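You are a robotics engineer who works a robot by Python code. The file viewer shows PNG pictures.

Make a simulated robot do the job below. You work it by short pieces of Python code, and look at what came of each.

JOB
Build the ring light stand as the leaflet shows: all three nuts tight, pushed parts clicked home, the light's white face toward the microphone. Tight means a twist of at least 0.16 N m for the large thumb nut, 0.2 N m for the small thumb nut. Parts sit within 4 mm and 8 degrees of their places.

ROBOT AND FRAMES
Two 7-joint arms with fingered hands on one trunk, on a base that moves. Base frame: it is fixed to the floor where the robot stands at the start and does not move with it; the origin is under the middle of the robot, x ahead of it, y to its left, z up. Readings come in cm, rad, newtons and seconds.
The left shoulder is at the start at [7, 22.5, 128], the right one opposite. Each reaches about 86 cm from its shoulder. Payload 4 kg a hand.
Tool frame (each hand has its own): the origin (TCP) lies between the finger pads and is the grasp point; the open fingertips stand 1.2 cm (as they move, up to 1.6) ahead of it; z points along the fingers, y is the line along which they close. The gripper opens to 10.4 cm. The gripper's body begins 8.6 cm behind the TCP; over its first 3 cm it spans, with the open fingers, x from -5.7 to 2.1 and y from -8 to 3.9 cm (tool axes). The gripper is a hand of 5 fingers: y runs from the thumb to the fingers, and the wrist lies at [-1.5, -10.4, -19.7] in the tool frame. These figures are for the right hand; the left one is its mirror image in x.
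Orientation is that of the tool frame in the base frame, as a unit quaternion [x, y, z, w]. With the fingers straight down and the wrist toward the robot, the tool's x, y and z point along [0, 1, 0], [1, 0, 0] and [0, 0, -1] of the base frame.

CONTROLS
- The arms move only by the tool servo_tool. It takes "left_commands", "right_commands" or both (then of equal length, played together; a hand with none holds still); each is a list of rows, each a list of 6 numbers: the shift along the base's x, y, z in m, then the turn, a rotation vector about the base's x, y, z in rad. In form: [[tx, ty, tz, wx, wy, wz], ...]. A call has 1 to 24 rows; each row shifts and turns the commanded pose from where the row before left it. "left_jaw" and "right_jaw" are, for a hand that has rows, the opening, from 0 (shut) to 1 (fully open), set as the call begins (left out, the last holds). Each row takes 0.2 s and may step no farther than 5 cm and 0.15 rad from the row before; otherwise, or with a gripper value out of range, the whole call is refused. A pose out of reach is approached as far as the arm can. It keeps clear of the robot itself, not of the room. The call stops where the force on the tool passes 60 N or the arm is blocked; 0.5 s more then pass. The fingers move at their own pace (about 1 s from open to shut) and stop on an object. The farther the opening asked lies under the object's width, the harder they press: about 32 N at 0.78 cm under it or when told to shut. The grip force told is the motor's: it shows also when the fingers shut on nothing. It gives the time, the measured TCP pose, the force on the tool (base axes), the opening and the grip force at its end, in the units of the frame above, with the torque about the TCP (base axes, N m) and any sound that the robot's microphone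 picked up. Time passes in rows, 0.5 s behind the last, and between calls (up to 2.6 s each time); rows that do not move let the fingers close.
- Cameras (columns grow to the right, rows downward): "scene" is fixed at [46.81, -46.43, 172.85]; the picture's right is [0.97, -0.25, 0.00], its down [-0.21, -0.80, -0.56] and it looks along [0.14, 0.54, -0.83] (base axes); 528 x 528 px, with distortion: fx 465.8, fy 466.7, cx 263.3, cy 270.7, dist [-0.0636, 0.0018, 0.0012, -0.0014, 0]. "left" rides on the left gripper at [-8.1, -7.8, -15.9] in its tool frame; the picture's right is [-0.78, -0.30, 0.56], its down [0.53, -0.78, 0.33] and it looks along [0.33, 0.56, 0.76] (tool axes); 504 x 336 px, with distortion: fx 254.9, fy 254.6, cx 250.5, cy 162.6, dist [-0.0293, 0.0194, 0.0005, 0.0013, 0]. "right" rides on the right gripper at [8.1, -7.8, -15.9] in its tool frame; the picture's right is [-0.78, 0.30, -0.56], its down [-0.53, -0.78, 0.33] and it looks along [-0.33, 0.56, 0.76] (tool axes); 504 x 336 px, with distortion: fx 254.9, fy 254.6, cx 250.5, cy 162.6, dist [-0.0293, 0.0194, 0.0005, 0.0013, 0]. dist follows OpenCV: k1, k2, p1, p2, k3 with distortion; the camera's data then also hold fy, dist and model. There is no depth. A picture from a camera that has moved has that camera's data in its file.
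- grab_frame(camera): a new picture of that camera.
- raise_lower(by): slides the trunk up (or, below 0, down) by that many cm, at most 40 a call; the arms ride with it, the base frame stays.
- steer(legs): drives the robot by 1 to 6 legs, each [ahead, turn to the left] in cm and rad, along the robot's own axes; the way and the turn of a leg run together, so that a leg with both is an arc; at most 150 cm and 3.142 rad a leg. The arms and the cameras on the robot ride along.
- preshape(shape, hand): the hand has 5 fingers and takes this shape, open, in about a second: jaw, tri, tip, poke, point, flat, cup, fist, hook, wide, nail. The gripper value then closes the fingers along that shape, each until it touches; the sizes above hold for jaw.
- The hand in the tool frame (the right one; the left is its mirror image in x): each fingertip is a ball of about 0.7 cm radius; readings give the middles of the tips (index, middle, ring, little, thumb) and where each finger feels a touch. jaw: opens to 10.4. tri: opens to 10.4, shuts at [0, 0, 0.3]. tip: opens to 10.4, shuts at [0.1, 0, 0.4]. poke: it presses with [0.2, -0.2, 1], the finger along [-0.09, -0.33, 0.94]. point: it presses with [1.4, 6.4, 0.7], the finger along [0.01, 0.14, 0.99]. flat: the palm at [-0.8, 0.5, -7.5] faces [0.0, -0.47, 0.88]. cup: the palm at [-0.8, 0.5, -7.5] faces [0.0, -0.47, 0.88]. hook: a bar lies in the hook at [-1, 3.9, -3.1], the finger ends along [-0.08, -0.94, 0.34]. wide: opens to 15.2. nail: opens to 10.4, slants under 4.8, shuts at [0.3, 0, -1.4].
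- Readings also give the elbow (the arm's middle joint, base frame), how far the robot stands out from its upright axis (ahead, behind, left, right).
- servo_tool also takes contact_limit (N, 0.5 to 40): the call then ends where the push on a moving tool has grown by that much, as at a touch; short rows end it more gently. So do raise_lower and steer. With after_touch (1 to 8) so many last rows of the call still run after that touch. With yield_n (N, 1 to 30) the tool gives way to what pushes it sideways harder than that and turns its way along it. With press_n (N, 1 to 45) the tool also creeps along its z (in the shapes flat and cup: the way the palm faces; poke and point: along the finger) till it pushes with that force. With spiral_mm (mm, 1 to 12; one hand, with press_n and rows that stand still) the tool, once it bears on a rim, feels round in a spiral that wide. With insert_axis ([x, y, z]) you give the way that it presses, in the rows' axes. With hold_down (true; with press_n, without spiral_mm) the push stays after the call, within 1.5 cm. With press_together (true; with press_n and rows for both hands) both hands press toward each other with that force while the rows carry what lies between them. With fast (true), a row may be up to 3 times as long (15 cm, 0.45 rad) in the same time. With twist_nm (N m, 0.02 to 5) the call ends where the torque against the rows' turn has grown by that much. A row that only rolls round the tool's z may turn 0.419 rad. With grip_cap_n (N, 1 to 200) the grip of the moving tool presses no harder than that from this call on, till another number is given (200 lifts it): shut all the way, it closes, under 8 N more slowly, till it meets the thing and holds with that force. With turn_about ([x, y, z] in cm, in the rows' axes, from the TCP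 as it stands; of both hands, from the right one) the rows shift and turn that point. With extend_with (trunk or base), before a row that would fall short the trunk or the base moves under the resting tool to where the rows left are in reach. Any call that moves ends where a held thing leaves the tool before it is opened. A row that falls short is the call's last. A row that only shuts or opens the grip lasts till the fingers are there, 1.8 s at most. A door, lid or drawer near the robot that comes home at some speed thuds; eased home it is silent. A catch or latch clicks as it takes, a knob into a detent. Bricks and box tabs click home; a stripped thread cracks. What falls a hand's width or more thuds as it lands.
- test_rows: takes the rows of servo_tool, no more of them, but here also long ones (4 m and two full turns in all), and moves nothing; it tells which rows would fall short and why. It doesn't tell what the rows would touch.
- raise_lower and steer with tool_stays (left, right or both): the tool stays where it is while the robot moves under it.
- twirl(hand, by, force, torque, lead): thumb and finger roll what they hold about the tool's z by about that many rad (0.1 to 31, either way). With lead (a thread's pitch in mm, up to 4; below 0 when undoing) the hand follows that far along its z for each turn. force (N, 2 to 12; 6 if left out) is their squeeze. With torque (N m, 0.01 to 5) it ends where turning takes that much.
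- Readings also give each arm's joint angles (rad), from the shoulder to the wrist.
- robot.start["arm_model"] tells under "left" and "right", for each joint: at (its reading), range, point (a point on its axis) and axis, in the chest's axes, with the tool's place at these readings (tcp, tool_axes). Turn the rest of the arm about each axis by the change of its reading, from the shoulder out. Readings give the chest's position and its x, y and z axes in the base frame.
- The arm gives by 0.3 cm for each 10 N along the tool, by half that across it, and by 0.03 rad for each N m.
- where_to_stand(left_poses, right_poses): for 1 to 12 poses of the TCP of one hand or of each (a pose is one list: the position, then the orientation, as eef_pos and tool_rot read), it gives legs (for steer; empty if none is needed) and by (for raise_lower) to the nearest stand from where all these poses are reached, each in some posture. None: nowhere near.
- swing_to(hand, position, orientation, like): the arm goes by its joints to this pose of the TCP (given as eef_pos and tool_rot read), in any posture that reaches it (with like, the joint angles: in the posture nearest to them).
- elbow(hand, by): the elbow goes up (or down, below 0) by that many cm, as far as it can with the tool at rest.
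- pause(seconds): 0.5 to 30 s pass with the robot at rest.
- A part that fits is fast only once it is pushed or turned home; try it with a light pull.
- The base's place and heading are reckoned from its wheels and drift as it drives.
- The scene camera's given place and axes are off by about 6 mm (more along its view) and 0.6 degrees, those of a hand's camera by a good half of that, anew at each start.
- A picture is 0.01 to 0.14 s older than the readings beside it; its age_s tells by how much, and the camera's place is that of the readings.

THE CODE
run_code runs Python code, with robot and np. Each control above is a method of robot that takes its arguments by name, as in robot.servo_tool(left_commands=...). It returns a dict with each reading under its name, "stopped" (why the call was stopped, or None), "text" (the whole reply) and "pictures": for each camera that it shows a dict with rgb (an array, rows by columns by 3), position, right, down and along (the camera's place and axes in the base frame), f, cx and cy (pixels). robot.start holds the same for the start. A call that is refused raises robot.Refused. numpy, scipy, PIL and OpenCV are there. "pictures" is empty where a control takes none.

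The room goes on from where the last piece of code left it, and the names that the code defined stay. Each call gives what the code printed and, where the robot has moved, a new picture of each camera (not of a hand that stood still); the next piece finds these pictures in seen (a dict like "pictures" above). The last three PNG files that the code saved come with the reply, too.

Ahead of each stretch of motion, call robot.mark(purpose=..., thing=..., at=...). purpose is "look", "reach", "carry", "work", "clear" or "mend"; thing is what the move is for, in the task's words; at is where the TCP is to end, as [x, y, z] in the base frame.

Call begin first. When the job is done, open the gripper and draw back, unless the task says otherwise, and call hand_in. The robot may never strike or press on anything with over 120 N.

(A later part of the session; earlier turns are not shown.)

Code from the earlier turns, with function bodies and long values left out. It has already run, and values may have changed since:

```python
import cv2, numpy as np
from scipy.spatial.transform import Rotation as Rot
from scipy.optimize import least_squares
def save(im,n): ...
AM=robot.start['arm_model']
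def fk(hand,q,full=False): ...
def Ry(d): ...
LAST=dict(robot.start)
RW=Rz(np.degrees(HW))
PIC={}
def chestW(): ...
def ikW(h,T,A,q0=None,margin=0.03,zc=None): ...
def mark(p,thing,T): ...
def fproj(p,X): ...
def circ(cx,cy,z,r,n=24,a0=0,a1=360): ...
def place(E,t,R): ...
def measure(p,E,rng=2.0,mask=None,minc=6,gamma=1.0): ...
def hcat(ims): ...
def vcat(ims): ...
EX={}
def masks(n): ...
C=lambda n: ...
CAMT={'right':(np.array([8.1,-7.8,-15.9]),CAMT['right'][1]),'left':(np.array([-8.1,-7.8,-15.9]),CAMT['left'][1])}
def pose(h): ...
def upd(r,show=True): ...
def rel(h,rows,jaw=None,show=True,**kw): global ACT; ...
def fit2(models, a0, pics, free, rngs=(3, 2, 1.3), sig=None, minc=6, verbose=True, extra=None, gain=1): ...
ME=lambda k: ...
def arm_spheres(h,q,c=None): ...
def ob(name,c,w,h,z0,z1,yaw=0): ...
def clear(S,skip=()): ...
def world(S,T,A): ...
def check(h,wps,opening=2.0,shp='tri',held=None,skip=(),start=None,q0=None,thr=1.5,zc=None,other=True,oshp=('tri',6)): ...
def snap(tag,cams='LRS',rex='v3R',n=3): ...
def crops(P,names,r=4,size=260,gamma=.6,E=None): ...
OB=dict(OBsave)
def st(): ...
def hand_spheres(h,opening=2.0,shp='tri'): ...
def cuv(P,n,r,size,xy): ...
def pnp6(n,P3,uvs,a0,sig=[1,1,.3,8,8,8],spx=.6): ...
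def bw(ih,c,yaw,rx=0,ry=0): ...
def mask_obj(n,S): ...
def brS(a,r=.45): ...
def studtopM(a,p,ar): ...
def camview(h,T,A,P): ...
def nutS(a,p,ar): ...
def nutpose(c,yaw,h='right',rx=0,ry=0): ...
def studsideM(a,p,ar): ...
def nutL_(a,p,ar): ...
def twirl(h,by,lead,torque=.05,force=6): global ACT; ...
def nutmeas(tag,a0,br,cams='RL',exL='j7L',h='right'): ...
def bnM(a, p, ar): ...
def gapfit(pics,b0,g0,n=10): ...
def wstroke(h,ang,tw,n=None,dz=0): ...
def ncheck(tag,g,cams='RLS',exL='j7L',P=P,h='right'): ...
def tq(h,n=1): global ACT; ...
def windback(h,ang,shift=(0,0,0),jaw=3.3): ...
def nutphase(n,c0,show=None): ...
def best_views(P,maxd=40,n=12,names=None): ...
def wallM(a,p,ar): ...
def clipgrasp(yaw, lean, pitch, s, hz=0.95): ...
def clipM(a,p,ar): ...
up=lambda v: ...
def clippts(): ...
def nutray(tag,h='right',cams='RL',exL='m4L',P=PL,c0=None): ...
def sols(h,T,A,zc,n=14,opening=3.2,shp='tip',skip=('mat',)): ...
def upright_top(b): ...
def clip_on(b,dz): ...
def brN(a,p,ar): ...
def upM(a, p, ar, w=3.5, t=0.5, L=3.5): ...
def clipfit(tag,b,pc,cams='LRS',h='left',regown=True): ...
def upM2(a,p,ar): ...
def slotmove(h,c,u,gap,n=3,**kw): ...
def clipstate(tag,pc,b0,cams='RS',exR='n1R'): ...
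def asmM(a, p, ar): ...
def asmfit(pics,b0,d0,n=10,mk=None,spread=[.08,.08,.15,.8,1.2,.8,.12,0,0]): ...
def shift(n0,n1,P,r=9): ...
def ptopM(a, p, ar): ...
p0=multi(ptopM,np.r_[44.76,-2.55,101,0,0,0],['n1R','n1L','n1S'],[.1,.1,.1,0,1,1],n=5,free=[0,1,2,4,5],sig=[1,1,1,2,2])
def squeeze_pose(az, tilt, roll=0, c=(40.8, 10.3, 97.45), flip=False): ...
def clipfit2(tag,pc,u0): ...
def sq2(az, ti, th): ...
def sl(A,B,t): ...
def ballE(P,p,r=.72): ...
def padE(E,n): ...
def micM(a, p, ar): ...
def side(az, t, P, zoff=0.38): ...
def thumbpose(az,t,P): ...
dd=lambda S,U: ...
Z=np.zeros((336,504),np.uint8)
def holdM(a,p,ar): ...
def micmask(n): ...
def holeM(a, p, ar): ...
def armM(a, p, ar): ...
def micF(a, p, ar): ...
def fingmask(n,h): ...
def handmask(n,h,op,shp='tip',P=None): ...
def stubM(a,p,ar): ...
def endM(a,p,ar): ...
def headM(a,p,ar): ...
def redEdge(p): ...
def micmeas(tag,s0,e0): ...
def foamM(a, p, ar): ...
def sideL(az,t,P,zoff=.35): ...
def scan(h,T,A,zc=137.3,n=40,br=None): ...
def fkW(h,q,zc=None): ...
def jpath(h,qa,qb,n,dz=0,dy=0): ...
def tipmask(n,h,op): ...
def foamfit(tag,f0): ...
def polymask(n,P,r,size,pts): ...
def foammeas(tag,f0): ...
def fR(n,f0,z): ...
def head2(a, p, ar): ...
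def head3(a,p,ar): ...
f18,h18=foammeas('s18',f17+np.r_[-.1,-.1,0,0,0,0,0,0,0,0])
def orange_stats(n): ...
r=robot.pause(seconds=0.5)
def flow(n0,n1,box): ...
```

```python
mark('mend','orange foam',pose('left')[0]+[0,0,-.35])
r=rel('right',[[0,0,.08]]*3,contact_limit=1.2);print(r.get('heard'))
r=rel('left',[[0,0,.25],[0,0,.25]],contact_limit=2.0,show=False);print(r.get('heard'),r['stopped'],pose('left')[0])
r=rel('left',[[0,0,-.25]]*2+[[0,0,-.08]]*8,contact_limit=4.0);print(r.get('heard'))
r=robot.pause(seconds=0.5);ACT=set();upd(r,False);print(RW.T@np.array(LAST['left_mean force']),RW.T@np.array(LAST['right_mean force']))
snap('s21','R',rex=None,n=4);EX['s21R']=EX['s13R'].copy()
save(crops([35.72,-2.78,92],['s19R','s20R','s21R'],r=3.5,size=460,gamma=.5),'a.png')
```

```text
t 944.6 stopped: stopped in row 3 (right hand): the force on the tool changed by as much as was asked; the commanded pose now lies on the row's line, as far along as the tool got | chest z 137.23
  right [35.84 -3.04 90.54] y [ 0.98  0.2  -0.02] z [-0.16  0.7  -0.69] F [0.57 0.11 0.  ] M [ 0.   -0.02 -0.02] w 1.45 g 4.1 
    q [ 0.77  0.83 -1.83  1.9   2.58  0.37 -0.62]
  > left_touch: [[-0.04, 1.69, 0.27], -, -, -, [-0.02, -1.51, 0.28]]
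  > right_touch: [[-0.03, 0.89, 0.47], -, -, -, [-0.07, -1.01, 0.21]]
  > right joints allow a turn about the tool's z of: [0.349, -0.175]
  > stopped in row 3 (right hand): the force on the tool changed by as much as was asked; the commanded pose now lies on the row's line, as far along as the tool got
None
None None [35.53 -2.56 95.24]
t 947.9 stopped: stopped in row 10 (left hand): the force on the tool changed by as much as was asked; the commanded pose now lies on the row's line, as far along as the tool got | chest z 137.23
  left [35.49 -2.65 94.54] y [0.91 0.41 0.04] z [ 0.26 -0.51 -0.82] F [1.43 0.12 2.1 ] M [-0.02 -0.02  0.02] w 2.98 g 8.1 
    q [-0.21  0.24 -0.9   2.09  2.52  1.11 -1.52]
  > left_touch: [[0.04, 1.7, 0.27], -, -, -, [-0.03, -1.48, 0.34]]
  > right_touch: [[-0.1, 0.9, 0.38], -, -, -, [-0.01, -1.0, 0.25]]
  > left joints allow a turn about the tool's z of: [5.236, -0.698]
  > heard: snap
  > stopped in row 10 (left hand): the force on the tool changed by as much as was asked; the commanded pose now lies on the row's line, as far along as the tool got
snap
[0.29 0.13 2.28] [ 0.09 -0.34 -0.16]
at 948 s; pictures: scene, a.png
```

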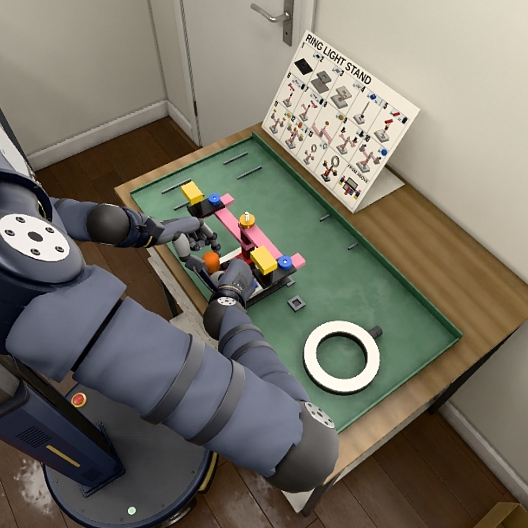

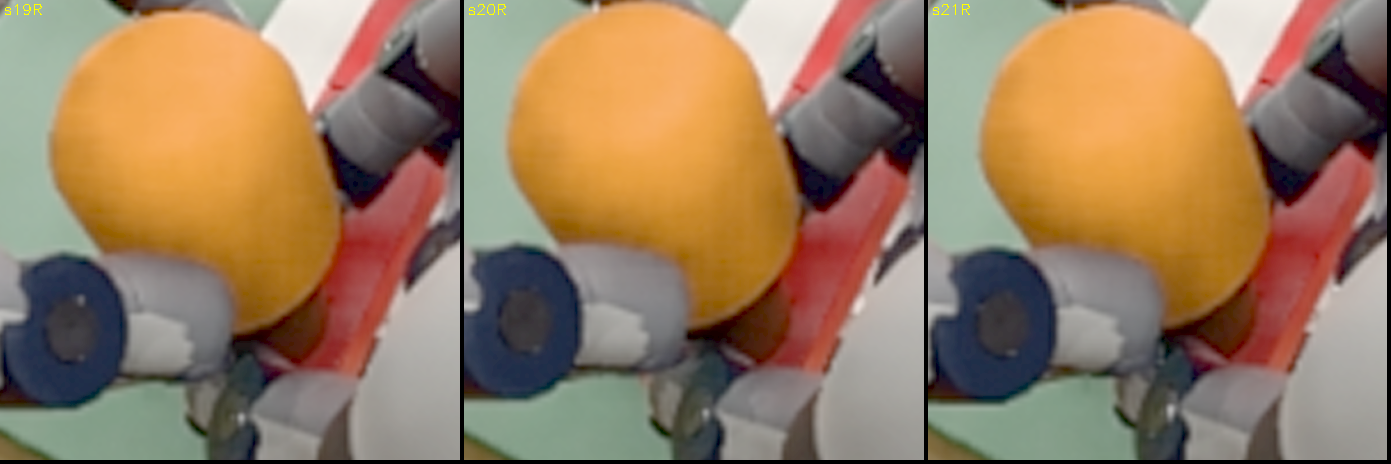

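```python
mark('work','orange foam',pose('left')[0]+[0,0,.3])
r=rel('left',[[0,0,.08],[0,0,.06]]+[[0,0,.03]]*8,contact_limit=3.3);print(r.get('heard'))
r=robot.pause(seconds=0.5);ACT=set();upd(r,False);print(RW.T@np.array(LAST['left_mean force']),RW.T@np.array(LAST['right_mean force']),r.get('heard'))
```

```text
t 950.6 stopped: None | chest z 137.23
  left [35.51 -2.66 94.88] y [0.91 0.41 0.04] z [ 0.26 -0.51 -0.82] F [-0.08 -0.5  -1.8 ] M [0.01 0.04 0.  ] w 3.0 g 7.8 
    q [-0.21  0.24 -0.9   2.09  2.53  1.11 -1.52]
  > left_touch: [[-0.04, 1.67, 0.32], -, -, -, [0.07, -1.54, 0.36]]
  > right_touch: [[0.04, 0.9, 0.4], -, -, -, [0.09, -1.03, 0.27]]
  > left joints allow a turn about the tool's z of: [5.061, -0.698]
None
[-0.07  0.13 -1.96] [0.47 0.44 0.87] None
at 951 s; pictures: scene
```

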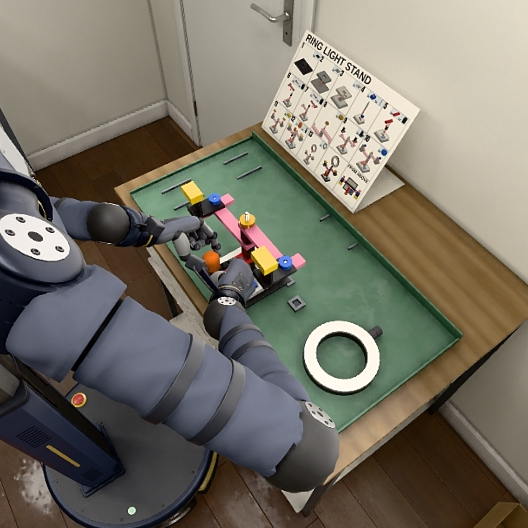

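```python
names=list(PIC.keys());print(len(names),' '.join(n for n in names[-190:] if n[-1]!='S'))
```

```text
485 j2R j3L j3R j4L j4R j5L j5R j6L j6R j7L j7R j8L j8R j9L j9R k1L k1R k2R k3R k4L k4R k5L k5R k6R k6L k7R k7L k8R k8L k9R k9L k10R k10L k11R k11L k12R k12L k13R k13L k14R k15R k15L k16R k17R k17L k18R k18L k19R m1L m1R m2L m2R m3L m3R m4L m4R m5L m5R m6L m6R m7R m7L m8R m8L m9R m9L m10R m10L m11R m11L n1L n1R n2L n2R n3L n3R n4L n4R n5L n5R n6L n6R n7L n7R n8L n8R n9L n9R o1L o1R o2L o2R o3L o3R o4L o4R o5L o5R o6R o7R p1L p1R p2L p3L p4L p4R p5L p5R p6L p6R q0L q0R q1L q1R q2R q3L q3R q4L q4R q5L q5R r0L r0R r0xR r1L r1R r2L r2R r2xR r3L r3R r4L r5L r5R r6L r7L r7R s10L s10R s11L s12L s13L s13R s14L s14R s15L s15R s16L s16R s17L s17R s18L s18R s19L s19R s20L s20R s21R
at 951 s; pictures: none, as the robot has not moved
```

```python
def rect(n,c,r=2.0,size=230):
    p=C(n);g_=np.linspace(-r,r,size);X,Y=np.meshgrid(g_,g_);P=np.c_[c[0]-Y.ravel(),c[1]-X.ravel(),np.full(size*size,c[2])]
    uv=fproj(p,P).astype(np.float32).reshape(size,size,2);im=cv2.remap(PIC[n]['rgb'],uv[...,0],uv[...,1],cv2.INTER_CUBIC);cv2.putText(im,n,(3,14),0,.5,(0,0,255),1);return im
sel=[];last=None
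for n in names[-290:]:
    if n[-1]=='S':continue
    p=C(n);d=p0[:3]-p['position'];D=np.linalg.norm(d)
    if D<26 and d@p['along']>.6*D and -d[2]/D>.45:
        uv=fproj(p,p0[None,:3])[0]
        if 25<uv[0]<480 and 25<uv[1]<310 and (masks(n) is None or not masks(n)[int(uv[1]),int(uv[0])]):
            if last is None or np.linalg.norm(p['position']-last)>1.5:sel.append(n);last=p['position']
print(sel)
ims=[rect(n,p0[:3]) for n in sel[-36:]]
save(vcat([hcat(ims[i:i+6]) for i in range(0,len(ims),6)]),'a.png')
```

```text
['b6L', 'b6R', 'c4L', 'c4R', 'c5L', 'c5R', 'c6L', 'c6R', 'c7L', 'c7R', 'c8L', 'c8R', 'c9L', 'c9R', 'd1L', 'd1R', 'd2L', 'd2R', 'd3L', 'd3R', 'd4L', 'd4R', 'e1L', 'e1R', 'e2L', 'e2R', 'e3L', 'e3R', 'e4L', 'e4R', 'f1L', 'f4R', 'f5L', 'f5R', 'f6L', 'f6R', 'f7L', 'f7R', 'f8L', 'f8R', 'g1L', 'g4R', 'g5L', 'g5R', 'g6L', 'g6R', 'g7L', 'g7R', 'g8L', 'g8R', 'g9L', 'g9R', 'h1R', 'h3R', 'h4R', 'j4L', 'j5L', 'k8R', 'n2L', 'n5L', 'n9L', 'o2L', 'o3L', 'r3R', 's13L', 's19L']
at 951 s; pictures: a.png
```

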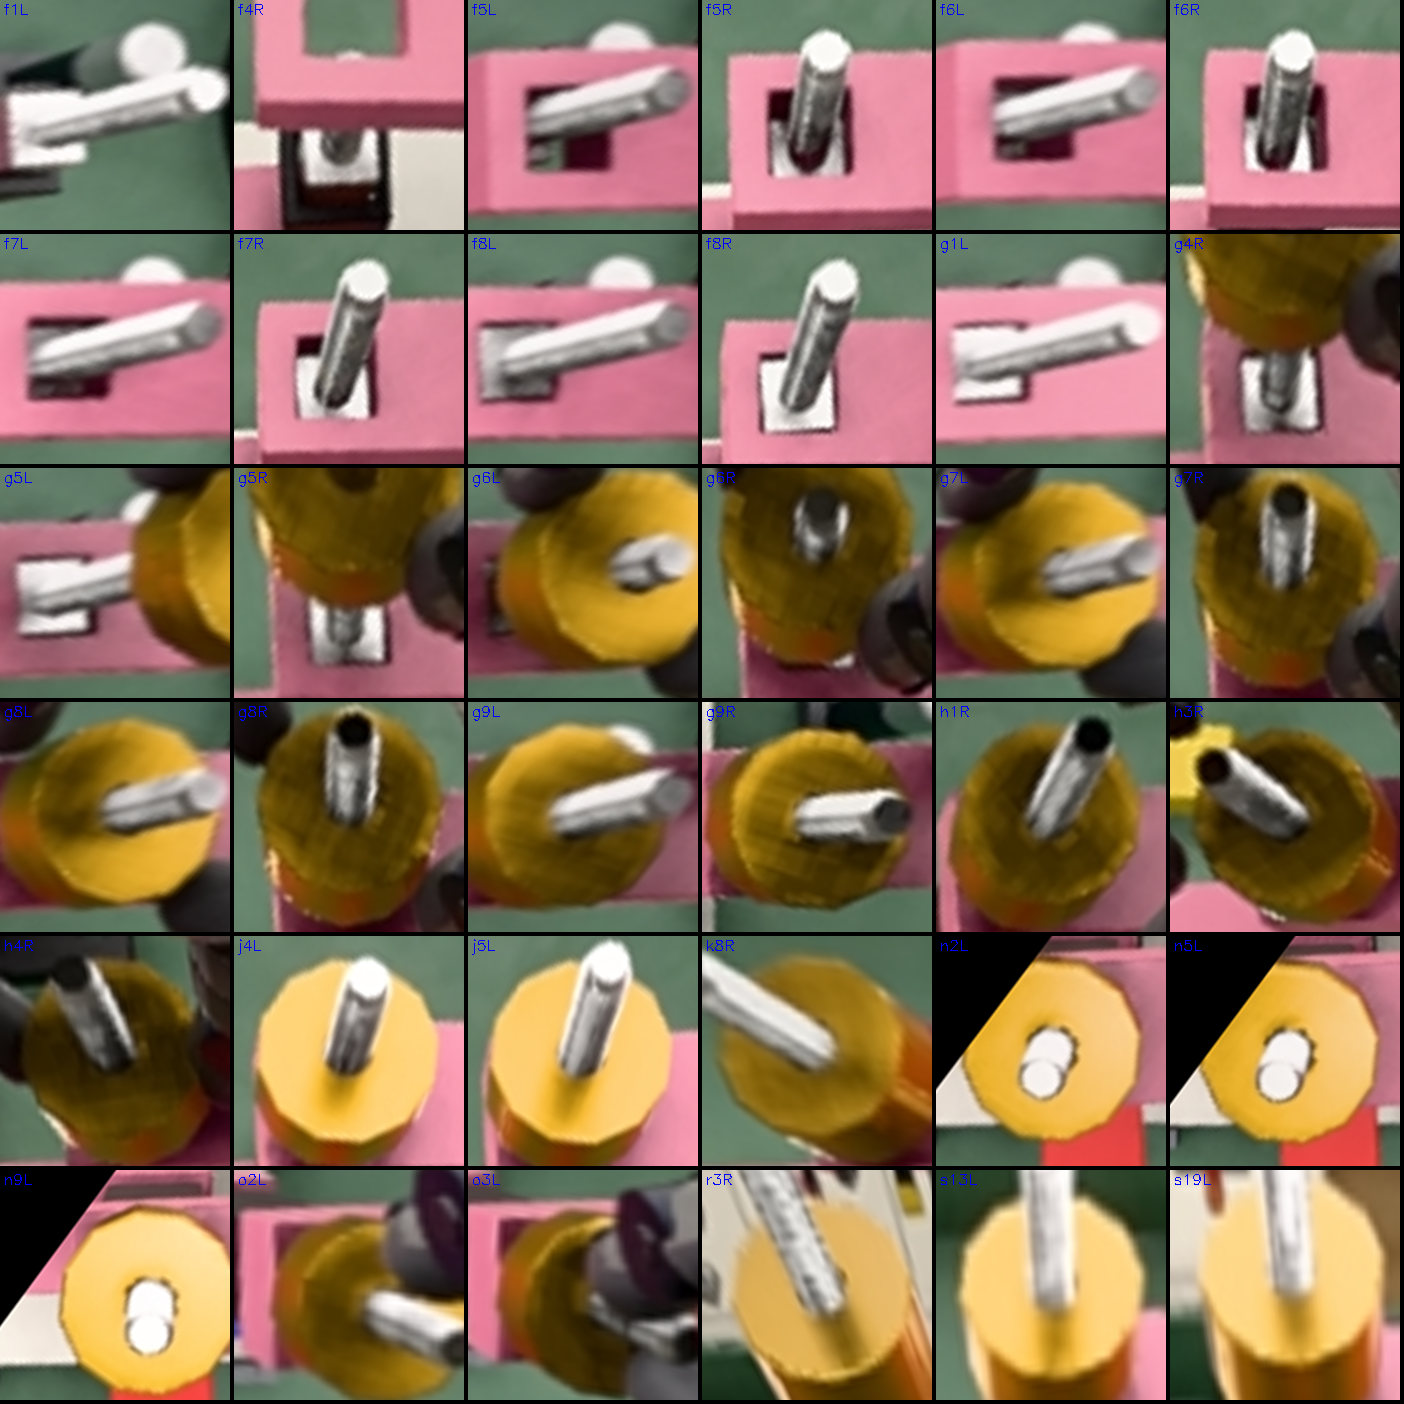

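```python
def phase(n,cz=101.12):
    p=C(n);a=fit2(ptopM,p0,[n],[0,1],rngs=(6,4,2.5,1.5),sig=[1,1],verbose=False,extra={n:Z})
    E=place(circ(0,0,0,1.56,144),a[:3],np.eye(3));q,nn,ok=measure(p,E,2.0,masks(n) if masks(n) is not None else Z,4)
    uv=fproj(p,E[:,:3]);E2=place(circ(0,0,0,1.66,144),a[:3],np.eye(3));sc=((fproj(p,E2[:,:3])-uv)*nn).sum(1)/.1
    dr=((q-uv)*nn).sum(1)/sc;th=np.radians(np.arange(144)*2.5);ok=ok&(abs(dr)<.13)
    B=np.c_[np.ones(144),np.cos(th),np.sin(th),np.cos(2*th),np.sin(2*th),np.cos(12*th),np.sin(12*th)]
    x=least_squares(lambda x:(B[ok]@x-dr[ok]),np.zeros(7),loss='soft_l1',f_scale=.015).x
    return n,int(ok.sum()),round(float(np.hypot(x[5],x[6])),3),round(float(np.degrees(np.arctan2(x[6],x[5]))/12%30),1)
for n in('j4L','j5L','k8R','n2L','n5L','n9L','r3R','r5R','s13L','s14L','s15L','s16L','s18L'):print(phase(n))
```

```text
('j4L', 144, 0.018, 9.8)
('j5L', 133, 0.016, 8.8)
('k8R', 127, 0.013, 9.7)
('n2L', 105, 0.017, 10.0)
('n5L', 103, 0.02, 10.3)
('n9L', 41, 0.029, 24.9)
('r3R', 128, 0.018, 5.3)
('r5R', 120, 0.03, 9.9)
('s13L', 134, 0.017, 8.0)
('s14L', 132, 0.011, 9.8)
('s15L', 137, 0.015, 8.4)
('s16L', 137, 0.011, 10.6)
('s18L', 136, 0.013, 7.7)
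at 951 s; pictures: none, as the robot has not moved
```

```python
print(ME('ring').shape)
br_=best_views([58.3,-30.8,81.8],maxd=45,n=12);print(br_)
save(crops([58.3,-30.8,81.8],br_,r=4,size=345,gamma=.45),'a.png')
```

```text
(60, 6)
['r1R', 'g2R', 'g1R', 'u5L', 'y6L']
at 951 s; pictures: a.png
```

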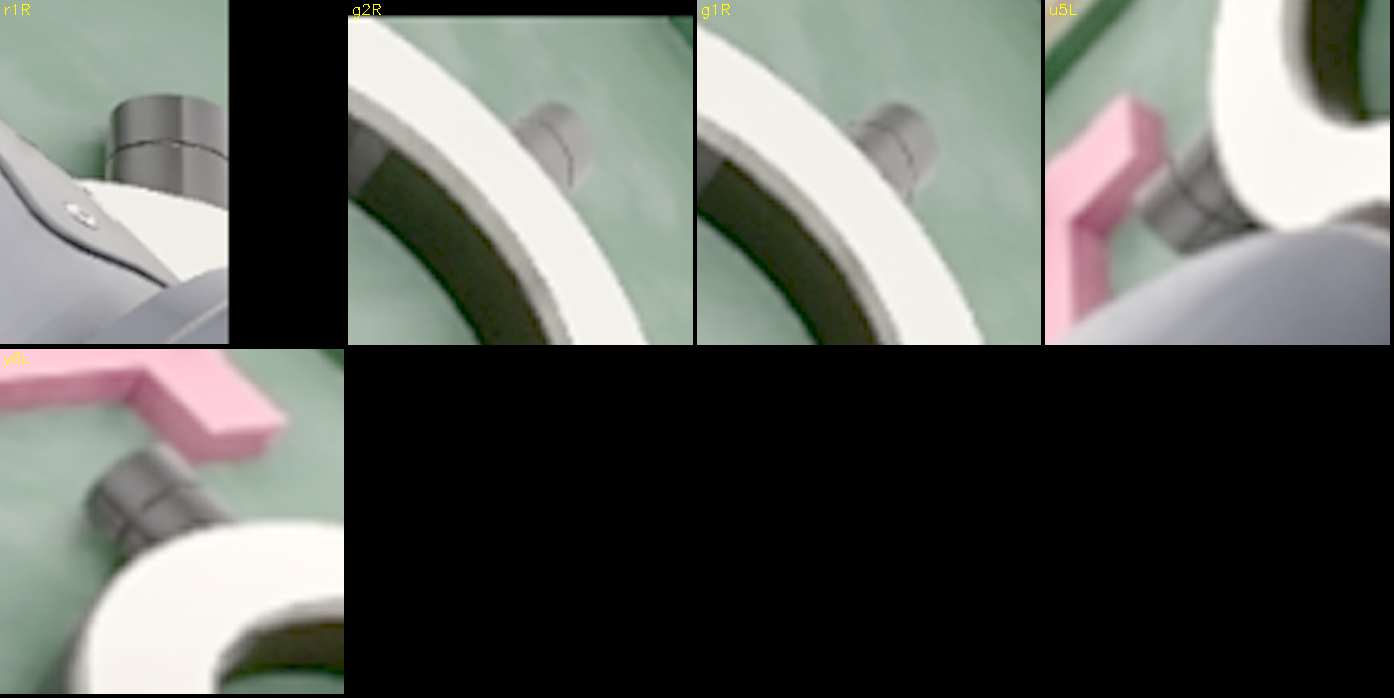

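```python
ob('foam',(35.7,-2.76),3.4,3.4,92.5,96.4);OB.pop('orange',None)
RPL=np.array([[0,0,-1.],[0,-1,0],[-1,0,0]]).T.copy();print(RPL,np.linalg.det(RPL))
cPK=np.array([49.12,-30.78,81.79]);cPL=np.array([44.77,-2.57,112.65])
def ringgrasp(phi,flip,lean,zl=.1):
    e=np.array([np.cos(np.radians(phi)),np.sin(np.radians(phi)),0]);y=-e if flip else e;z=np.array([0,0,-1.]);A=np.c_[np.cross(y,z),y,z]@Ry(lean)
    return 6.6*e+[0,0,zl]-A@[0,0,.35],A
RING=[k for k in OB if k.startswith('ring')]
HR=hand_spheres('right',4.2,'tri');limR=np.array(AM['right']['range']);print(limR.round(2).tolist())
def allsol(h,T,A,zc,n=24,seed=0):
    lim=np.array(AM[h]['range']);rg=np.random.default_rng(seed);out=[];c=chestW().copy();c[2]=zc
    for i in range(n):
        q0=np.array([rg.uniform(-.2,1.6),rg.uniform(.1,1.),rg.uniform(-2.1,-.5),rg.uniform(.6,2.),rg.uniform(-2.5,2.5),rg.choice([-1.1,1.1]),rg.uniform(-2.6,2.6)])
        q,e=ikW(h,T,A,q0,zc=zc)
        if e<.03:
            el=c+fk(h,q,True)[2][3];mg=np.minimum(q-lim[:,0],lim[:,1]-q).min()
            if abs(el[1])>24 and el[2]<zc-6 and mg>.1:out.append((round(float(mg),2),q.round(2),el.round(0)))
    out.sort(key=lambda o:-o[0]);return out
import time;t0=time.time()
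for phi,flip in((-25,0),(25,0),(45,0),(60,0),(90,0),(-90,1),(-60,1),(-45,1),(-25,1),(25,1),(180,0),(180,1)):
    for lean in(0,):
        t,a=ringgrasp(phi,flip,lean);Tk,Ak=cPK+t,a;Tl,Al=cPL+RPL@t,RPL@a
        c1=sorted([(round(v[0],1),k) for k,v in clear(world(HR,Tk,Ak),RING+['mat']).items()])[:1];c2=sorted([(round(v[0],1),k) for k,v in clear(world(HR,Tl,Al),RING).items()])[:1]
        s1=allsol('right',Tk,Ak,137.2,12);s2=allsol('right',Tl,Al,137.2,12);cv=camview('right',Tl,Al,np.array([44.77,-2.57,103.]))
        print(phi,flip,lean,c1,c2,cv[1],'\n    pick',s1[:1],'\n    place',s2[:1])
print(time.time()-t0)
```

```text
[[ 0.  0. -1.]
 [ 0. -1.  0.]
 [-1.  0.  0.]] 1.0
[[-1.15, 2.97], [-0.4, 2.57], [-2.57, 2.57], [0.03, 2.51], [-2.86, 2.86], [-2.01, 2.01], [-3.0, 3.0]]
-25 0 0 [(3.9, 'pinkRT')] [(2.0, 'nutL')] [211. 161.] 
    pick [(1.11, array([ 0.51,  0.75, -1.05,  1.36,  0.2 , -0.9 ,  1.36]), array([ 20., -44., 116.]))] 
    place [(0.34, array([ 1.34,  0.2 , -2.17,  2.18,  0.05, -1.59, -0.59]), array([ 39., -28., 129.]))]
25 0 0 [(4.5, 'brB')] [(1.9, 'nutL')] [289. 211.] 
    pick [(1.2, array([ 0.61,  0.8 , -1.18,  1.28,  0.94, -0.43,  0.12]), array([ 22., -45., 118.]))] 
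    place [(0.3, array([ 0.12,  0.15, -1.07,  2.07,  2.34,  1.71,  0.63]), array([ 12., -26., 105.]))]
45 0 0 [(6.7, 'brB')] [(1.6, 'clipR')] [307. 246.] 
    pick [(1.19, array([ 0.71,  0.8 , -1.31,  1.22,  1.56, -0.44, -0.66]), array([ 24., -45., 119.]))] 
    place [(0.25, array([ 0.09,  0.13, -1.06,  2.02,  2.13,  1.76,  0.33]), array([ 11., -25., 104.]))]
60 0 0 [(5.1, 'michold')] [(0.6, 'clipR')] [316. 277.] 
    pick [(1.08, array([ 0.49,  0.68, -0.84,  1.17,  1.48, -0.79, -1.08]), array([ 21., -42., 114.]))] 
    place [(0.22, array([ 0.09,  0.13, -1.06,  1.99,  1.97,  1.79,  0.13]), array([ 11., -25., 104.]))]
90 0 0 [(3.5, 'michold')] [(2.0, 'clipR')] [318. 350.] 
    pick [(1.03, array([ 0.82,  0.72, -1.43,  1.07, -1.12,  0.88,  1.48]), array([ 26., -43., 120.]))] 
    place [(0.18, array([ 0.15,  0.18, -1.13,  1.94,  1.72,  1.83, -0.28]), array([ 13., -27., 105.]))]
-90 1 0 [(0.7, 'rimR')] [(6.7, 'clipL')] [337. 199.] 
    pick [(0.69, array([ 0.67,  0.72, -0.96,  0.73,  1.86, -1.23, -1.97]), array([ 24., -43., 118.]))] 
    place []
-60 1 0 [(1.9, 'rimR')] [(4.9, 'clipL')] [322. 237.] 
    pick [] 
    place []
-45 1 0 [(3.3, 'rimR')] [(3.6, 'clipL')] [306. 251.] 
    pick [] 
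    place []
-25 1 0 [(6.1, 'rimR')] [(2.6, 'foam')] [277. 260.] 
    pick [] 
    place [(0.25, array([ 0.29,  0.14, -1.42,  1.42,  1.34,  1.76, -0.88]), array([ 17., -25., 106.]))]
25 1 0 [(8.6, 'pinkRT')] [(2.8, 'nutL')] [186. 211.] 
    pick [] 
    place [(0.78, array([ 0.06,  0.49, -1.09,  1.73,  0.98,  1.1 , -1.37]), array([ 10., -37., 107.]))]
180 0 0 [(8.9, 'brB')] [(10.7, 'clipR')] [121. 560.] 
    pick [(0.54, array([ 1.02,  0.59, -1.8 ,  1.  , -1.41,  1.47,  0.4 ]), array([ 31., -39., 122.]))] 
    place [(0.52, array([ 0.02,  0.3 , -1.  ,  2.  , -2.04, -1.05,  1.75]), array([  9., -31., 105.]))]
180 1 0 [(5.1, 'brB')] [(11.5, 'stud')] [289.  83.] 
    pick [(0.76, array([-0.04,  0.87, -0.65,  1.75,  0.13, -0.71,  0.92]), array([  8., -47., 115.]))] 
    place []
26.744497776031494
at 951 s; pictures: none, as the robot has not moved
```

```python
t0=time.time()
for phi,flip,zc in((-25,0,137.2),(25,1,127)):
    for lean in(-30,-18,18,30):
        t,a=ringgrasp(phi,flip,lean);Tk,Ak=cPK+t,a;Tl,Al=cPL+RPL@t,RPL@a
        c1=sorted([(round(v[0],1),k) for k,v in clear(world(HR,Tk,Ak),RING+['mat']).items()])[:1];c2=sorted([(round(v[0],1),k) for k,v in clear(world(HR,Tl,Al),RING).items()])[:2]
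        s1=allsol('right',Tk,Ak,zc,14);s2=allsol('right',Tl,Al,zc,20);cv=camview('right',Tl,Al,np.array([44.77,-2.57,103.]))
        print(phi,flip,lean,Al[:,2].round(2),c1,c2,cv[0],cv[1],'\n    pick',[s[:2] for s in s1[:2]],'\n    place',s2[:1],s2[-1:])
print(time.time()-t0)
```

```text
-25 0 -30 [0.87 0.45 0.21] [(0.5, 'brB')] [(0.8, 'nutL'), (1.7, 'stud')] [ 34.6 -16.8 107.3] [229. 155.] 
    pick [(0.71, array([ 0.4 ,  0.31, -0.61,  1.13, -0.35, -1.3 ,  0.86])), (0.67, array([ 0.76,  0.52, -1.4 ,  1.13,  0.18, -1.33,  1.28]))] 
    place [(0.33, array([ 0.78,  0.71, -1.7 ,  2.18, -0.48, -0.86, -1.32]), array([ 26., -43., 118.]))] [(0.15, array([ 0.61,  0.71, -1.51,  2.18,  2.71,  0.8 ,  1.66]), array([ 22., -43., 116.]))]
-25 0 -18 [0.95 0.28 0.13] [(2.1, 'pinkRT')] [(1.3, 'nutL'), (2.0, 'stud')] [ 31.7 -14.6 108.4] [220. 156.] 
    pick [(0.84, array([ 0.81,  0.65, -1.51,  1.27,  0.28, -1.16,  1.45])), (0.8, array([ 0.48,  0.54, -0.89,  1.27, -0.01, -1.21,  1.11]))] 
    place [(0.31, array([ 1.09,  0.51, -2.02,  2.21, -0.36, -1.25, -0.99]), array([ 33., -37., 123.]))] [(0.1, array([ 0.73,  0.6 , -1.65,  2.21,  2.76,  1.13,  1.81]), array([ 26., -40., 116.]))]
-25 0 18 [ 0.95 -0.28 -0.13] [(3.1, 'rimR')] [(2.2, 'stud'), (2.5, 'nutL')] [ 26.7  -5.5 112.6] [206. 167.] 
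    pick [(1.17, array([ 0.57,  0.89, -1.26,  1.35,  0.21, -0.49,  1.72])), (1.14, array([ 0.26,  0.74, -0.69,  1.35,  0.34, -0.57,  1.19]))] 
    place [(0.31, array([ 0.34,  0.11, -1.17,  2.07, -0.43, -1.7 , -1.56]), array([ 19., -25., 106.]))] [(0.17, array([ 0.31,  0.1 , -1.15,  2.07,  2.7 ,  1.69,  1.56]), array([ 18., -24., 106.]))]
-25 0 30 [ 0.87 -0.45 -0.21] [(1.7, 'rimR')] [(2.3, 'stud'), (2.6, 'nutL')] [ 26.5  -2.1 114.2] [206. 173.] 
    pick [(1.24, array([ 0.39,  0.87, -1.02,  1.27,  0.28, -0.24,  1.62])), (1.24, array([ 0.41,  0.88, -1.05,  1.27,  0.25, -0.24,  1.67]))] 
    place [] []
25 1 -30 [ 0.87 -0.45  0.21] [(8.5, 'rimR')] [(-0.2, 'foam'), (1.3, 'mic')] [34.6  5.1 93.2] [205. 208.] 
    pick [] 
    place [(0.65, array([ 0.1 ,  0.25, -1.07,  1.76,  0.95,  1.32, -1.89]), array([ 11., -29.,  95.]))] [(0.21, array([ 0.6 ,  0.35, -1.66,  1.76, -1.78, -1.8 ,  1.05]), array([ 25., -32., 101.]))]
25 1 -18 [ 0.95 -0.28  0.13] [(9.9, 'rimR')] [(1.4, 'foam'), (2.1, 'nutL')] [31.7  2.9 94.2] [195. 208.] 
    pick [] 
    place [(0.61, array([ 0.12,  0.39, -1.12,  1.91, -2.05, -1.2 ,  1.3 ]), array([ 12., -34.,  96.]))] [(0.29, array([-0.24,  0.1 , -0.67,  1.91, -2.57, -0.84,  1.68]), array([  1., -25.,  95.]))]
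25 1 18 [ 0.95  0.28 -0.13] [(6.2, 'pinkRT')] [(2.1, 'clipR'), (2.6, 'brBu')] [26.7 -6.2 98.5] [182. 215.] 
    pick [(0.34, array([ 1.3 ,  0.24, -2.08,  0.8 , -1.53,  1.67,  0.28])), (0.22, array([ 1.38,  0.18, -2.34,  0.8 , -1.28,  1.56,  0.26]))] 
    place [(0.33, array([ 1.01,  0.79, -2.03,  2.18,  1.66,  1.36, -1.48]), array([ 28., -45., 113.]))] [(0.33, array([-0.37,  0.15, -0.31,  2.18, -0.63,  0.32,  0.26]), array([ -3., -27.,  96.]))]
25 1 30 [ 0.87  0.45 -0.21] [(5.0, 'pinkRT')] [(1.5, 'clipR'), (2.4, 'brBu')] [ 26.5  -9.7 100.1] [183. 220.] 
    pick [(0.33, array([ 1.29,  0.17, -2.18,  0.81, -1.58,  1.68,  0.46])), (0.24, array([ 1.22,  0.21, -1.97,  0.81,  1.37, -1.76, -2.69]))] 
    place [(0.31, array([ 1.11,  0.9 , -2.06,  2.2 ,  1.62,  1.16, -1.23]), array([ 26., -47., 116.]))] [(0.31, array([-0.25,  0.42, -0.37,  2.2 , -0.49,  0.24,  0.43]), array([  2., -35.,  97.]))]
27.90816307067871
at 951 s; pictures: none, as the robot has not moved
```

```python
tg,ag=ringgrasp(-25,0,-16);Tk,Ak=cPK+tg,ag;Tl,Al=cPL+RPL@tg,RPL@ag
ringS=np.array([[6.6*np.cos(t),6.6*np.sin(t),0,1.65] for t in np.linspace(0,2*np.pi,32,endpoint=False)]+[[x,0,0,1.1] for x in(8.4,9.1,9.85)])
heldR=np.c_[(ringS[:,:3]-tg)@ag,ringS[:,3]]
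qpl,e=ikW('right',Tl,Al,np.array([.9,.55,-1.85,2.21,-.38,-1.2,-1.15]));print(qpl,e)
SRall=np.vstack([world(np.vstack([hand_spheres('right',2.6,'tri'),heldR]),Tl+[0,0,dz],Al) for dz in(0,4)]+[arm_spheres('right',qpl)])
HL=hand_spheres('left',4.6,'tip');TL,AL=pose('left');qL=np.array(LAST['left_joint angles']);mskL=masks('s20L');P_=np.array([44.77,-2.57,103.]);limL=np.array(AM['left']['range'])
rg=np.random.default_rng(0);res=[];cL,ML=CAMT['left']
for i in range(6000):
    az=np.radians(rg.uniform(-80,-25));el=np.radians(rg.uniform(0,24));D=rg.uniform(15,26)
    cam=P_-D*np.array([np.cos(az)*np.cos(el),np.sin(az)*np.cos(el),-np.sin(el)])
    A=Rot.from_rotvec(rg.normal(size=3)*.55).as_matrix()@AL;T=cam-A@cL
    cv=camview('left',T,A,P_);u_,v_=cv[1]
    if not(45<u_<460 and 40<v_<295) or (A@ML[:,2])@(P_-cam)<0 or mskL[int(v_)-30:int(v_)+30,int(u_)-30:int(u_)+30].any():continue
    S=world(HL,T,A);c1=min(v[0] for v in clear(S,RING).values())
    if c1<2.5:continue
    c2=dd(S,SRall)
    if c2<3.5:continue
    q,e=ikW('left',T,A,qL);mg=np.minimum(q-limL[:,0],limL[:,1]-q).min()
    if e>.03 or mg<.12:continue
    elb=chestW()+fk('left',q,True)[2][3]
    if elb[1]<24:continue
    res.append((np.linalg.norm(q-qL)+.12*D+.02*np.degrees(el),T,A,cam,cv[1],c1,c2,q,D,np.degrees(az),np.degrees(el)))
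res.sort(key=lambda o:o[0]);print(len(res))
for o in res[:8]:print(round(o[0],2),o[1].round(1),o[2][:,2].round(2),'cam',o[3].round(1),o[4],'clr %.1f %.1f'%(o[5],o[6]),o[7].round(2),'D %.0f az %.0f el %.0f'%o[8:],'rot %.0f'%np.degrees(Rot.from_matrix(o[2]@AL.T).magnitude()))
```

```text
[ 0.91  0.55 -1.83  2.21 -0.35 -1.24 -1.16] 1.4189691335734562e-06
9
3.75 [53.   2.7 96.6] [ 0.17 -0.67 -0.72] cam [ 39.4  10.5 108.3] [419. 127.] clr 2.6 4.3 [ 0.55  0.69 -1.17  1.6   2.71  0.01 -1.36] D 15 az -68 el 21 rot 52
4.04 [ 49.1  10.2 102.4] [ 0.51 -0.34 -0.79] cam [ 31.5  11.6 110.6] [410.  92.] clr 2.5 4.8 [ 0.3   0.9  -0.98  2.07  2.69  0.46 -1.83] D 21 az -47 el 21 rot 61
4.1 [52.5  4.6 99.8] [ 0.24 -0.77 -0.6 ] cam [ 37.9  13.4 109.3] [419. 174.] clr 3.3 7.1 [ 0.3   0.66 -0.85  1.65  2.64 -0.14 -1.39] D 18 az -67 el 20 rot 53
4.4 [ 52.2   5.6 100.1] [ 0.3  -0.78 -0.55] cam [ 36.8  16.1 105.6] [396. 133.] clr 3.1 6.9 [ 0.22  0.58 -0.67  1.53  2.62 -0.47 -1.71] D 21 az -67 el 7 rot 70
4.6 [ 53.5   5.2 102.7] [ 0.25 -0.8  -0.55] cam [ 38.8  16.4 108.6] [421. 175.] clr 5.9 7.3 [ 0.32  0.62 -0.74  1.54  2.62 -0.45 -1.57] D 21 az -72 el 16 rot 70
4.81 [52.7  8.7 99.3] [ 0.2  -0.83 -0.52] cam [ 38.5  19.4 107.3] [441. 157.] clr 2.7 10.8 [ 0.24  0.65 -0.7   1.5   2.7  -0.46 -1.46] D 23 az -74 el 11 rot 59
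4.9 [ 51.7   8.9 105.8] [ 0.41 -0.79 -0.45] cam [ 34.9  18.2 109.4] [436. 206.] clr 5.9 7.4 [ 0.08  0.61 -0.48  1.71  2.66 -0.43 -1.72] D 24 az -65 el 16 rot 69
5.03 [ 49.5  11.  102.7] [ 0.25 -0.72 -0.65] cam [ 34.9  19.  112.8] [418. 168.] clr 3.9 8.8 [ 0.24  0.91 -0.81  1.85  2.68 -0.09 -1.34] D 26 az -65 el 22 rot 52
at 951 s; pictures: none, as the robot has not moved
```

```python
res=[]
for i in range(9000):
    az=np.radians(rg.uniform(-75,-35));el=np.radians(rg.uniform(0,24));D=rg.uniform(22,34)
    cam=P_-D*np.array([np.cos(az)*np.cos(el),np.sin(az)*np.cos(el),-np.sin(el)])
    A=Rot.from_rotvec(rg.normal(size=3)*.4).as_matrix()@AL;T=cam-A@cL
    cv=camview('left',T,A,P_);u_,v_=cv[1]
    if not(45<u_<455 and 50<v_<295) or (A@ML[:,2])@(P_-cam)<0 or mskL[int(v_)-25:int(v_)+25,int(u_)-25:int(u_)+25].any():continue
    S=world(HL,T,A);c1=min(v[0] for v in clear(S,RING).values())
    if c1<2.5:continue
    c2=dd(S,SRall)
    if c2<3.5:continue
    q,e=ikW('left',T,A,qL);mg=np.minimum(q-limL[:,0],limL[:,1]-q).min()
    if e>.03 or mg<.1:continue
    elb=chestW()+fk('left',q,True)[2][3]
    if elb[1]<24:continue
    res.append((np.linalg.norm(q-qL)+.05*D+.02*np.degrees(el)+.03*np.linalg.norm(T-TL),T,A,cam,cv[1],c1,c2,q,D,np.degrees(az),np.degrees(el)))
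res.sort(key=lambda o:o[0]);print(len(res))
for o in res[:8]:print(round(o[0],2),o[1].round(1),o[2][:,2].round(2),'cam',o[3].round(1),o[4],'clr %.1f %.1f'%(o[5],o[6]),o[7].round(2),'D %.0f az %.0f el %.0f'%o[8:],'rot %.0f'%np.degrees(Rot.from_matrix(o[2]@AL.T).magnitude()))
```

```text
59
3.05 [ 42.8  15.3 101.8] [ 0.54 -0.19 -0.82] cam [ 26.2  11.5 111.2] [445.  55.] clr 2.5 9.2 [-0.1   0.9  -0.77  2.28  2.48  0.79 -1.71] D 25 az -37 el 19 rot 47
3.57 [31.8  8.1 93. ] [ 0.14 -0.87 -0.47] cam [ 20.2  17.9 105.2] [320.  59.] clr 2.5 10.2 [-0.48  0.64 -0.47  1.88  2.76 -0.25 -1.47] D 32 az -40 el 4 rot 39
3.59 [36.7 15.6 99.6] [ 0.44 -0.52 -0.73] cam [ 21.8  15.8 112.2] [423.  99.] clr 2.6 11.9 [-0.55  0.82 -0.42  2.26  2.33  0.43 -1.26] D 31 az -39 el 17 rot 27
3.6 [41.3 16.1 97.1] [ 0.27 -0.65 -0.71] cam [ 28.4  19.8 111.2] [451.  98.] clr 2.7 13.8 [-0.24  0.95 -0.56  2.06  2.72  0.22 -1.29] D 29 az -54 el 16 rot 27
3.64 [ 48.    9.3 105.4] [ 0.6  -0.63 -0.49] cam [ 29.9  12.1 112.2] [427. 240.] clr 2.5 5.8 [-0.03  0.74 -0.73  2.03  1.79  0.43 -0.7 ] D 23 az -45 el 24 rot 46
3.64 [28.6 13.  97.1] [ 0.23 -0.68 -0.7 ] cam [ 20.9  15.6 114.8] [448.  67.] clr 6.8 12.4 [-0.61  0.88 -0.58  2.39  2.66  0.72 -1.04] D 32 az -37 el 21 rot 14
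3.65 [ 50.4  14.8 102.7] [ 0.56 -0.47 -0.68] cam [ 32.2  19.  108.1] [448.  67.] clr 6.1 10.3 [-0.02  0.81 -0.51  1.91  2.41 -0.07 -1.71] D 26 az -60 el 12 rot 68
3.67 [30.8 11.4 96.9] [ 0.37 -0.79 -0.5 ] cam [ 20.5  17.  112.4] [419. 122.] clr 4.5 10.5 [-0.76  0.54 -0.33  2.24  2.68  0.29 -1.17] D 33 az -39 el 17 rot 27
at 951 s; pictures: none, as the robot has not moved
```

```python
SRh=world(hand_spheres('right',2.5,'tri'),Tl+[0,0,1.6],Al)
def los(cam):
    d=P_-cam;lat=np.cross(d,[0,0,1]);lat/=np.linalg.norm(lat);m=9
    for P in(P_+[0,0,-.8],P_+lat*1.05+[0,0,.3],P_-lat*1.05+[0,0,.3],P_+lat*1.05+[0,0,1.0],P_-lat*1.05+[0,0,1.0]):
        v=P-cam;L=np.linalg.norm(v);v/=L;t=np.clip((SRh[:,:3]-cam)@v,0,L);m=min(m,(np.linalg.norm(cam+t[:,None]*v-SRh[:,:3],axis=1)-SRh[:,3]).min())
        pts=np.c_[cam+np.linspace(0,L-2.5,40)[:,None]*v,np.zeros(40)];m=min(m,clear(pts,[k for k in OB if k not in('clipL','brAu')])['clipL'][0])
    return m
for el in(0,8,16,24):
    print(el,[(az,round(los(P_-28*np.array([np.cos(np.radians(az))*np.cos(np.radians(el)),np.sin(np.radians(az))*np.cos(np.radians(el)),-np.sin(np.radians(el))])),1)) for az in(-20,-30,-40,-50,-60,-70,-80,-90,-100,-110)])
cam=camview('right',Tl+[0,0,1.6],Al,P_)[0];print(cam,los(cam))
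```

```text
0 [(-20, np.float64(-0.6)), (-30, np.float64(-0.5)), (-40, np.float64(-0.1)), (-50, np.float64(-0.5)), (-60, np.float64(-0.1)), (-70, np.float64(0.1)), (-80, np.float64(0.3)), (-90, np.float64(0.6)), (-100, np.float64(0.8)), (-110, np.float64(1.0))]
8 [(-20, np.float64(-1.0)), (-30, np.float64(-0.7)), (-40, np.float64(-0.8)), (-50, np.float64(-0.6)), (-60, np.float64(-0.6)), (-70, np.float64(-0.2)), (-80, np.float64(-0.0)), (-90, np.float64(0.3)), (-100, np.float64(0.4)), (-110, np.float64(0.7))]
16 [(-20, np.float64(-1.4)), (-30, np.float64(-1.6)), (-40, np.float64(-0.7)), (-50, np.float64(-0.6)), (-60, np.float64(-0.6)), (-70, np.float64(-0.6)), (-80, np.float64(-0.3)), (-90, np.float64(-0.2)), (-100, np.float64(0.1)), (-110, np.float64(0.4))]
24 [(-20, np.float64(-1.6)), (-30, np.float64(-0.8)), (-40, np.float64(-0.6)), (-50, np.float64(-0.6)), (-60, np.float64(-0.7)), (-70, np.float64(-0.6)), (-80, np.float64(-0.6)), (-90, np.float64(-0.6)), (-100, np.float64(-0.2)), (-110, np.float64(0.1))]
[ 31.3 -14.2 110.2] -1.2498202224937631
at 951 s; pictures: none, as the robot has not moved
```

```python
res=[];t0=time.time()
while time.time()-t0<50:
    az=np.radians(rg.uniform(-100,-66));el=np.radians(rg.uniform(-6,12));D=rg.uniform(17,36)
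    cam=P_-D*np.array([np.cos(az)*np.cos(el),np.sin(az)*np.cos(el),-np.sin(el)])
    if los(cam)<0:continue
    for k in range(25):
        A=Rot.from_rotvec(rg.normal(size=3)*.55).as_matrix()@AL;T=cam-A@cL
        cv=camview('left',T,A,P_);u_,v_=cv[1]
        if not(45<u_<450 and 50<v_<295) or (A@ML[:,2])@(P_-cam)<0 or mskL[int(v_)-25:int(v_)+25,int(u_)-25:int(u_)+25].any():continue
        S=world(HL,T,A);c1=min(v[0] for v in clear(S,RING).values())
        if c1<2.5:continue
        c2=dd(S,SRall)
        if c2<3.5:continue
        q,e=ikW('left',T,A,qL);mg=np.minimum(q-limL[:,0],limL[:,1]-q).min()
        if e>.03 or mg<.1:continue
        elb=chestW()+fk('left',q,True)[2][3]
        if elb[1]<24:continue
        res.append((np.linalg.norm(q-qL)+.05*D+.03*np.linalg.norm(T-TL),T,A,cam,cv[1],c1,c2,q,D,np.degrees(az),np.degrees(el)))
res.sort(key=lambda o:o[0]);print(len(res))
for o in res[:10]:print(round(o[0],2),o[1].round(1),o[2][:,2].round(2),'cam',o[3].round(1),o[4],'clr %.1f %.1f'%(o[5],o[6]),o[7].round(2),'D %.0f az %.0f el %.0f'%o[8:],'rot %.0f'%np.degrees(Rot.from_matrix(o[2]@AL.T).magnitude()))
```

```text
193
3.58 [53.5  7.9 99. ] [ 0.43 -0.7  -0.57] cam [ 36.9  17.3 102.8] [402.  72.] clr 2.8 8.2 [ 0.19  0.56 -0.6   1.49  2.58 -0.52 -1.91] D 21 az -68 el -0 rot 77
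3.59 [54.   1.2 98. ] [-0.02 -0.95 -0.31] cam [ 43.5  15.5 106. ] [432. 214.] clr 2.7 8.1 [ 0.4   0.44 -0.83  1.2   2.76 -0.63 -1.24] D 18 az -86 el 9 rot 61
3.6 [ 54.1   5.1 100.7] [ 0.33 -0.89 -0.32] cam [ 38.3  15.8 104.5] [447. 192.] clr 2.7 9.2 [ 0.17  0.4  -0.52  1.37  2.76 -0.63 -1.71] D 20 az -71 el 4 rot 65
3.74 [55.1  0.1 97.2] [ 0.07 -0.69 -0.72] cam [ 44.1  14.3 104.6] [367.  63.] clr 2.7 7.3 [ 0.66  0.47 -1.04  1.15  2.47 -0.76 -1.65] D 17 az -88 el 5 rot 92
3.76 [ 52.7   3.4 101. ] [ 0.21 -0.78 -0.59] cam [ 39.8  17.5 104.9] [356. 120.] clr 4.5 5.1 [ 0.45  0.58 -0.82  1.37  2.55 -0.74 -1.81] D 21 az -76 el 5 rot 91
3.77 [50.2 -0.1 96.5] [-0.11 -0.61 -0.78] cam [ 42.6  15.2 105.9] [286.  92.] clr 2.8 3.8 [ 0.83  0.54 -1.35  1.21  2.58 -0.8  -1.63] D 18 az -83 el 9 rot 100
3.88 [53.6  0.3 96.8] [-0.16 -0.91 -0.39] cam [ 45.2  15.9 104.9] [420. 165.] clr 3.2 8.9 [ 0.54  0.4  -0.93  1.    2.69 -0.85 -1.27] D 19 az -91 el 6 rot 70
3.89 [ 55.5   4.7 104.4] [ 0.4  -0.75 -0.53] cam [ 41.1  17.7 105.1] [408. 102.] clr 4.7 5.8 [ 0.43  0.56 -0.72  1.41  2.54 -0.73 -2.01] D 21 az -80 el 6 rot 98
3.9 [ 55.7   6.2 100.2] [ 0.29 -0.73 -0.62] cam [ 41.4  18.8 104.5] [401.  73.] clr 5.5 8.5 [ 0.46  0.59 -0.8   1.33  2.54 -0.7  -1.83] D 22 az -81 el 4 rot 88
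3.9 [51.7  9.8 99.9] [ 0.44 -0.73 -0.53] cam [ 35.4  20.2 102.1] [381.  90.] clr 2.7 8.3 [ 0.14  0.59 -0.54  1.49  2.63 -0.67 -2.02] D 25 az -68 el -2 rot 83
at 951 s; pictures: none, as the robot has not moved
```

```python
res=[];t0=time.time();PP=[P_,cPL+[0,0,1.5],cPL+[0,7,1.5]]
while time.time()-t0<40:
    A=Rot.from_rotvec(rg.normal(size=3)*.45).as_matrix()@AL;T=np.array([rg.uniform(24,34),rg.uniform(6,20),rg.uniform(94,110)])
    cam=T+A@cL;ok=True;px=[]
    for P in PP:
        d=P-cam;M=A@ML;z=d@M[:,2]
        if z<5:ok=False;break
        u_,v_=250.5+255*(d@M[:,0])/z,162.6+255*(d@M[:,1])/z;px.append((round(u_),round(v_)))
        if not(40<u_<460 and 30<v_<300) or mskL[int(v_)-15:int(v_)+15,int(u_)-15:int(u_)+15].any():ok=False;break
    if not ok:continue
    S=world(HL,T,A);c1=min(v[0] for v in clear(S,RING).values())
    if c1<4:continue
    c2=dd(S,SRall)
    if c2<7:continue
    q,e=ikW('left',T,A,qL);mg=np.minimum(q-limL[:,0],limL[:,1]-q).min()
    if e>.03 or mg<.12:continue
    elb=chestW()+fk('left',q,True)[2][3]
    if elb[1]<26:continue
    res.append((np.linalg.norm(q-qL)+.03*np.linalg.norm(T-TL)+.03*np.linalg.norm(cam-P_),T,A,cam,px,c1,c2,q,los(cam)))
res.sort(key=lambda o:o[0]);print(len(res))
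for o in res[:8]:print(round(o[0],2),o[1].round(1),o[2][:,2].round(2),'cam',o[3].round(1),o[4],'clr %.1f %.1f'%(o[5],o[6]),o[7].round(2),'los %.1f'%o[8],'rot %.0f'%np.degrees(Rot.from_matrix(o[2]@AL.T).magnitude()))
```

```text
142
2.96 [26.3  7.6 97.7] [ 0.82 -0.11 -0.56] cam [  8.    1.4 100.6] [(323, 102), (280, 33), (238, 63)] clr 9.2 7.5 [-0.36  0.62 -1.24  1.97  1.27  1.27 -1.2 ] los -0.2 rot 59
2.97 [ 31.4  12.5 103.8] [ 0.91 -0.08 -0.41] cam [ 13.7   4.5 105. ] [(433, 147), (389, 50), (325, 82)] clr 6.3 8.3 [-0.36  0.67 -1.09  2.08  1.24  1.32 -1.07] los -0.9 rot 61
3.08 [ 30.8  10.8 103. ] [ 0.82 -0.39 -0.42] cam [ 13.4   6.7 110.8] [(402, 196), (433, 95), (361, 87)] clr 5.6 7.1 [-0.48  0.63 -0.97  2.14  1.38  1.17 -0.57] los -1.6 rot 42
3.09 [ 27.7  11.2 107.2] [ 0.8  -0.18 -0.57] cam [  9.7   5.1 111.9] [(392, 160), (360, 78), (306, 102)] clr 10.8 8.0 [-0.49  0.77 -1.1   2.35  1.37  1.19 -1.25] los -1.3 rot 52
3.12 [ 32.9  12.8 105.5] [ 0.64 -0.53 -0.56] cam [ 15.1  13.1 113.2] [(373, 174), (372, 80), (311, 88)] clr 5.7 8.2 [-0.38  1.01 -0.91  2.33  1.6   0.88 -0.72] los -1.2 rot 42
3.14 [29.7  7.5 97.5] [ 0.8  -0.46 -0.37] cam [ 12.7   4.9 106.7] [(387, 154), (439, 53), (369, 34)] clr 5.8 7.5 [-0.49  0.48 -0.95  1.92  1.3   1.12 -0.29] los -1.3 rot 41
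3.14 [ 27.2  11.3 102.8] [ 0.72 -0.46 -0.53] cam [ 11.6   8.6 114. ] [(401, 168), (444, 75), (375, 63)] clr 8.3 9.4 [-0.59  0.72 -0.98  2.28  1.54  1.14 -0.61] los -1.3 rot 32
3.15 [ 28.   10.5 107.1] [ 0.86 -0.2  -0.47] cam [ 10.1   3.8 110.9] [(402, 188), (381, 99), (322, 115)] clr 10.7 7.7 [-0.44  0.69 -1.15  2.24  1.26  1.29 -1.06] los -1.5 rot 53
at 951 s; pictures: none, as the robot has not moved
```

```python
TLo,ALo=res[4][1],res[4][2]
TL,AL=pose('left');TR,AR=pose('right');qR=np.array(LAST['right_joint angles'])
Tkp=Tk-Ak[:,2]*5
qk,_=ikW('right',Tkp+[0,0,3],Ak,np.array([.8,.65,-1.5,1.27,.28,-1.16,1.45]));print(qk)
w1=[(TR+[-.4,-2,.8],AR,1.2),(np.array([32.5,-8,92.5]),AR),(np.array([31,-15,93]),AR)]
q=check('right',w1,4.0,'tip',oshp=('tip',4.6),thr=1.6,skip=RING,other=False)
jp=jpath('right',q,qk,5)
for T,A in jp:print(T.round(1),A[:,2].round(2))
```

```text
[ 0.89  0.76 -1.45  1.51  0.36 -1.31  1.4 ]
right n 9 ik err 0.00 q [ 0.33  1.23 -1.39  2.04  2.08  0.1  -0.31] margin 0.29 j 5 other arm 99.0 elbow [ 11.87 -53.07 125.08]
    redarm 0.7 at 0 [0.1, 2.6, 0.4]
    pinkRT 1.5 at 1 [-2.5, 2.2, -8.7]
    brB 0.8 at 1 [0.5, 0.3, -10.0]
    brBl 0.8 at 1 [0.5, 0.3, -10.0]
    mic 0.7 at 1 [0.1, 2.6, 0.4]
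    foam 0.5 at 2 [0.1, 2.8, -0.1]
[ 30.9 -13.4  91.7] [-0.32  0.65 -0.68]
[ 31.8 -14.3  89. ] [-0.45  0.51 -0.73]
[ 34.8 -17.2  86. ] [-0.49  0.32 -0.81]
[ 40.2 -21.8  84.3] [-0.45  0.13 -0.88]
[ 47.6 -27.1  85.4] [-0.32 -0.06 -0.94]
at 951 s; pictures: none, as the robot has not moved
```

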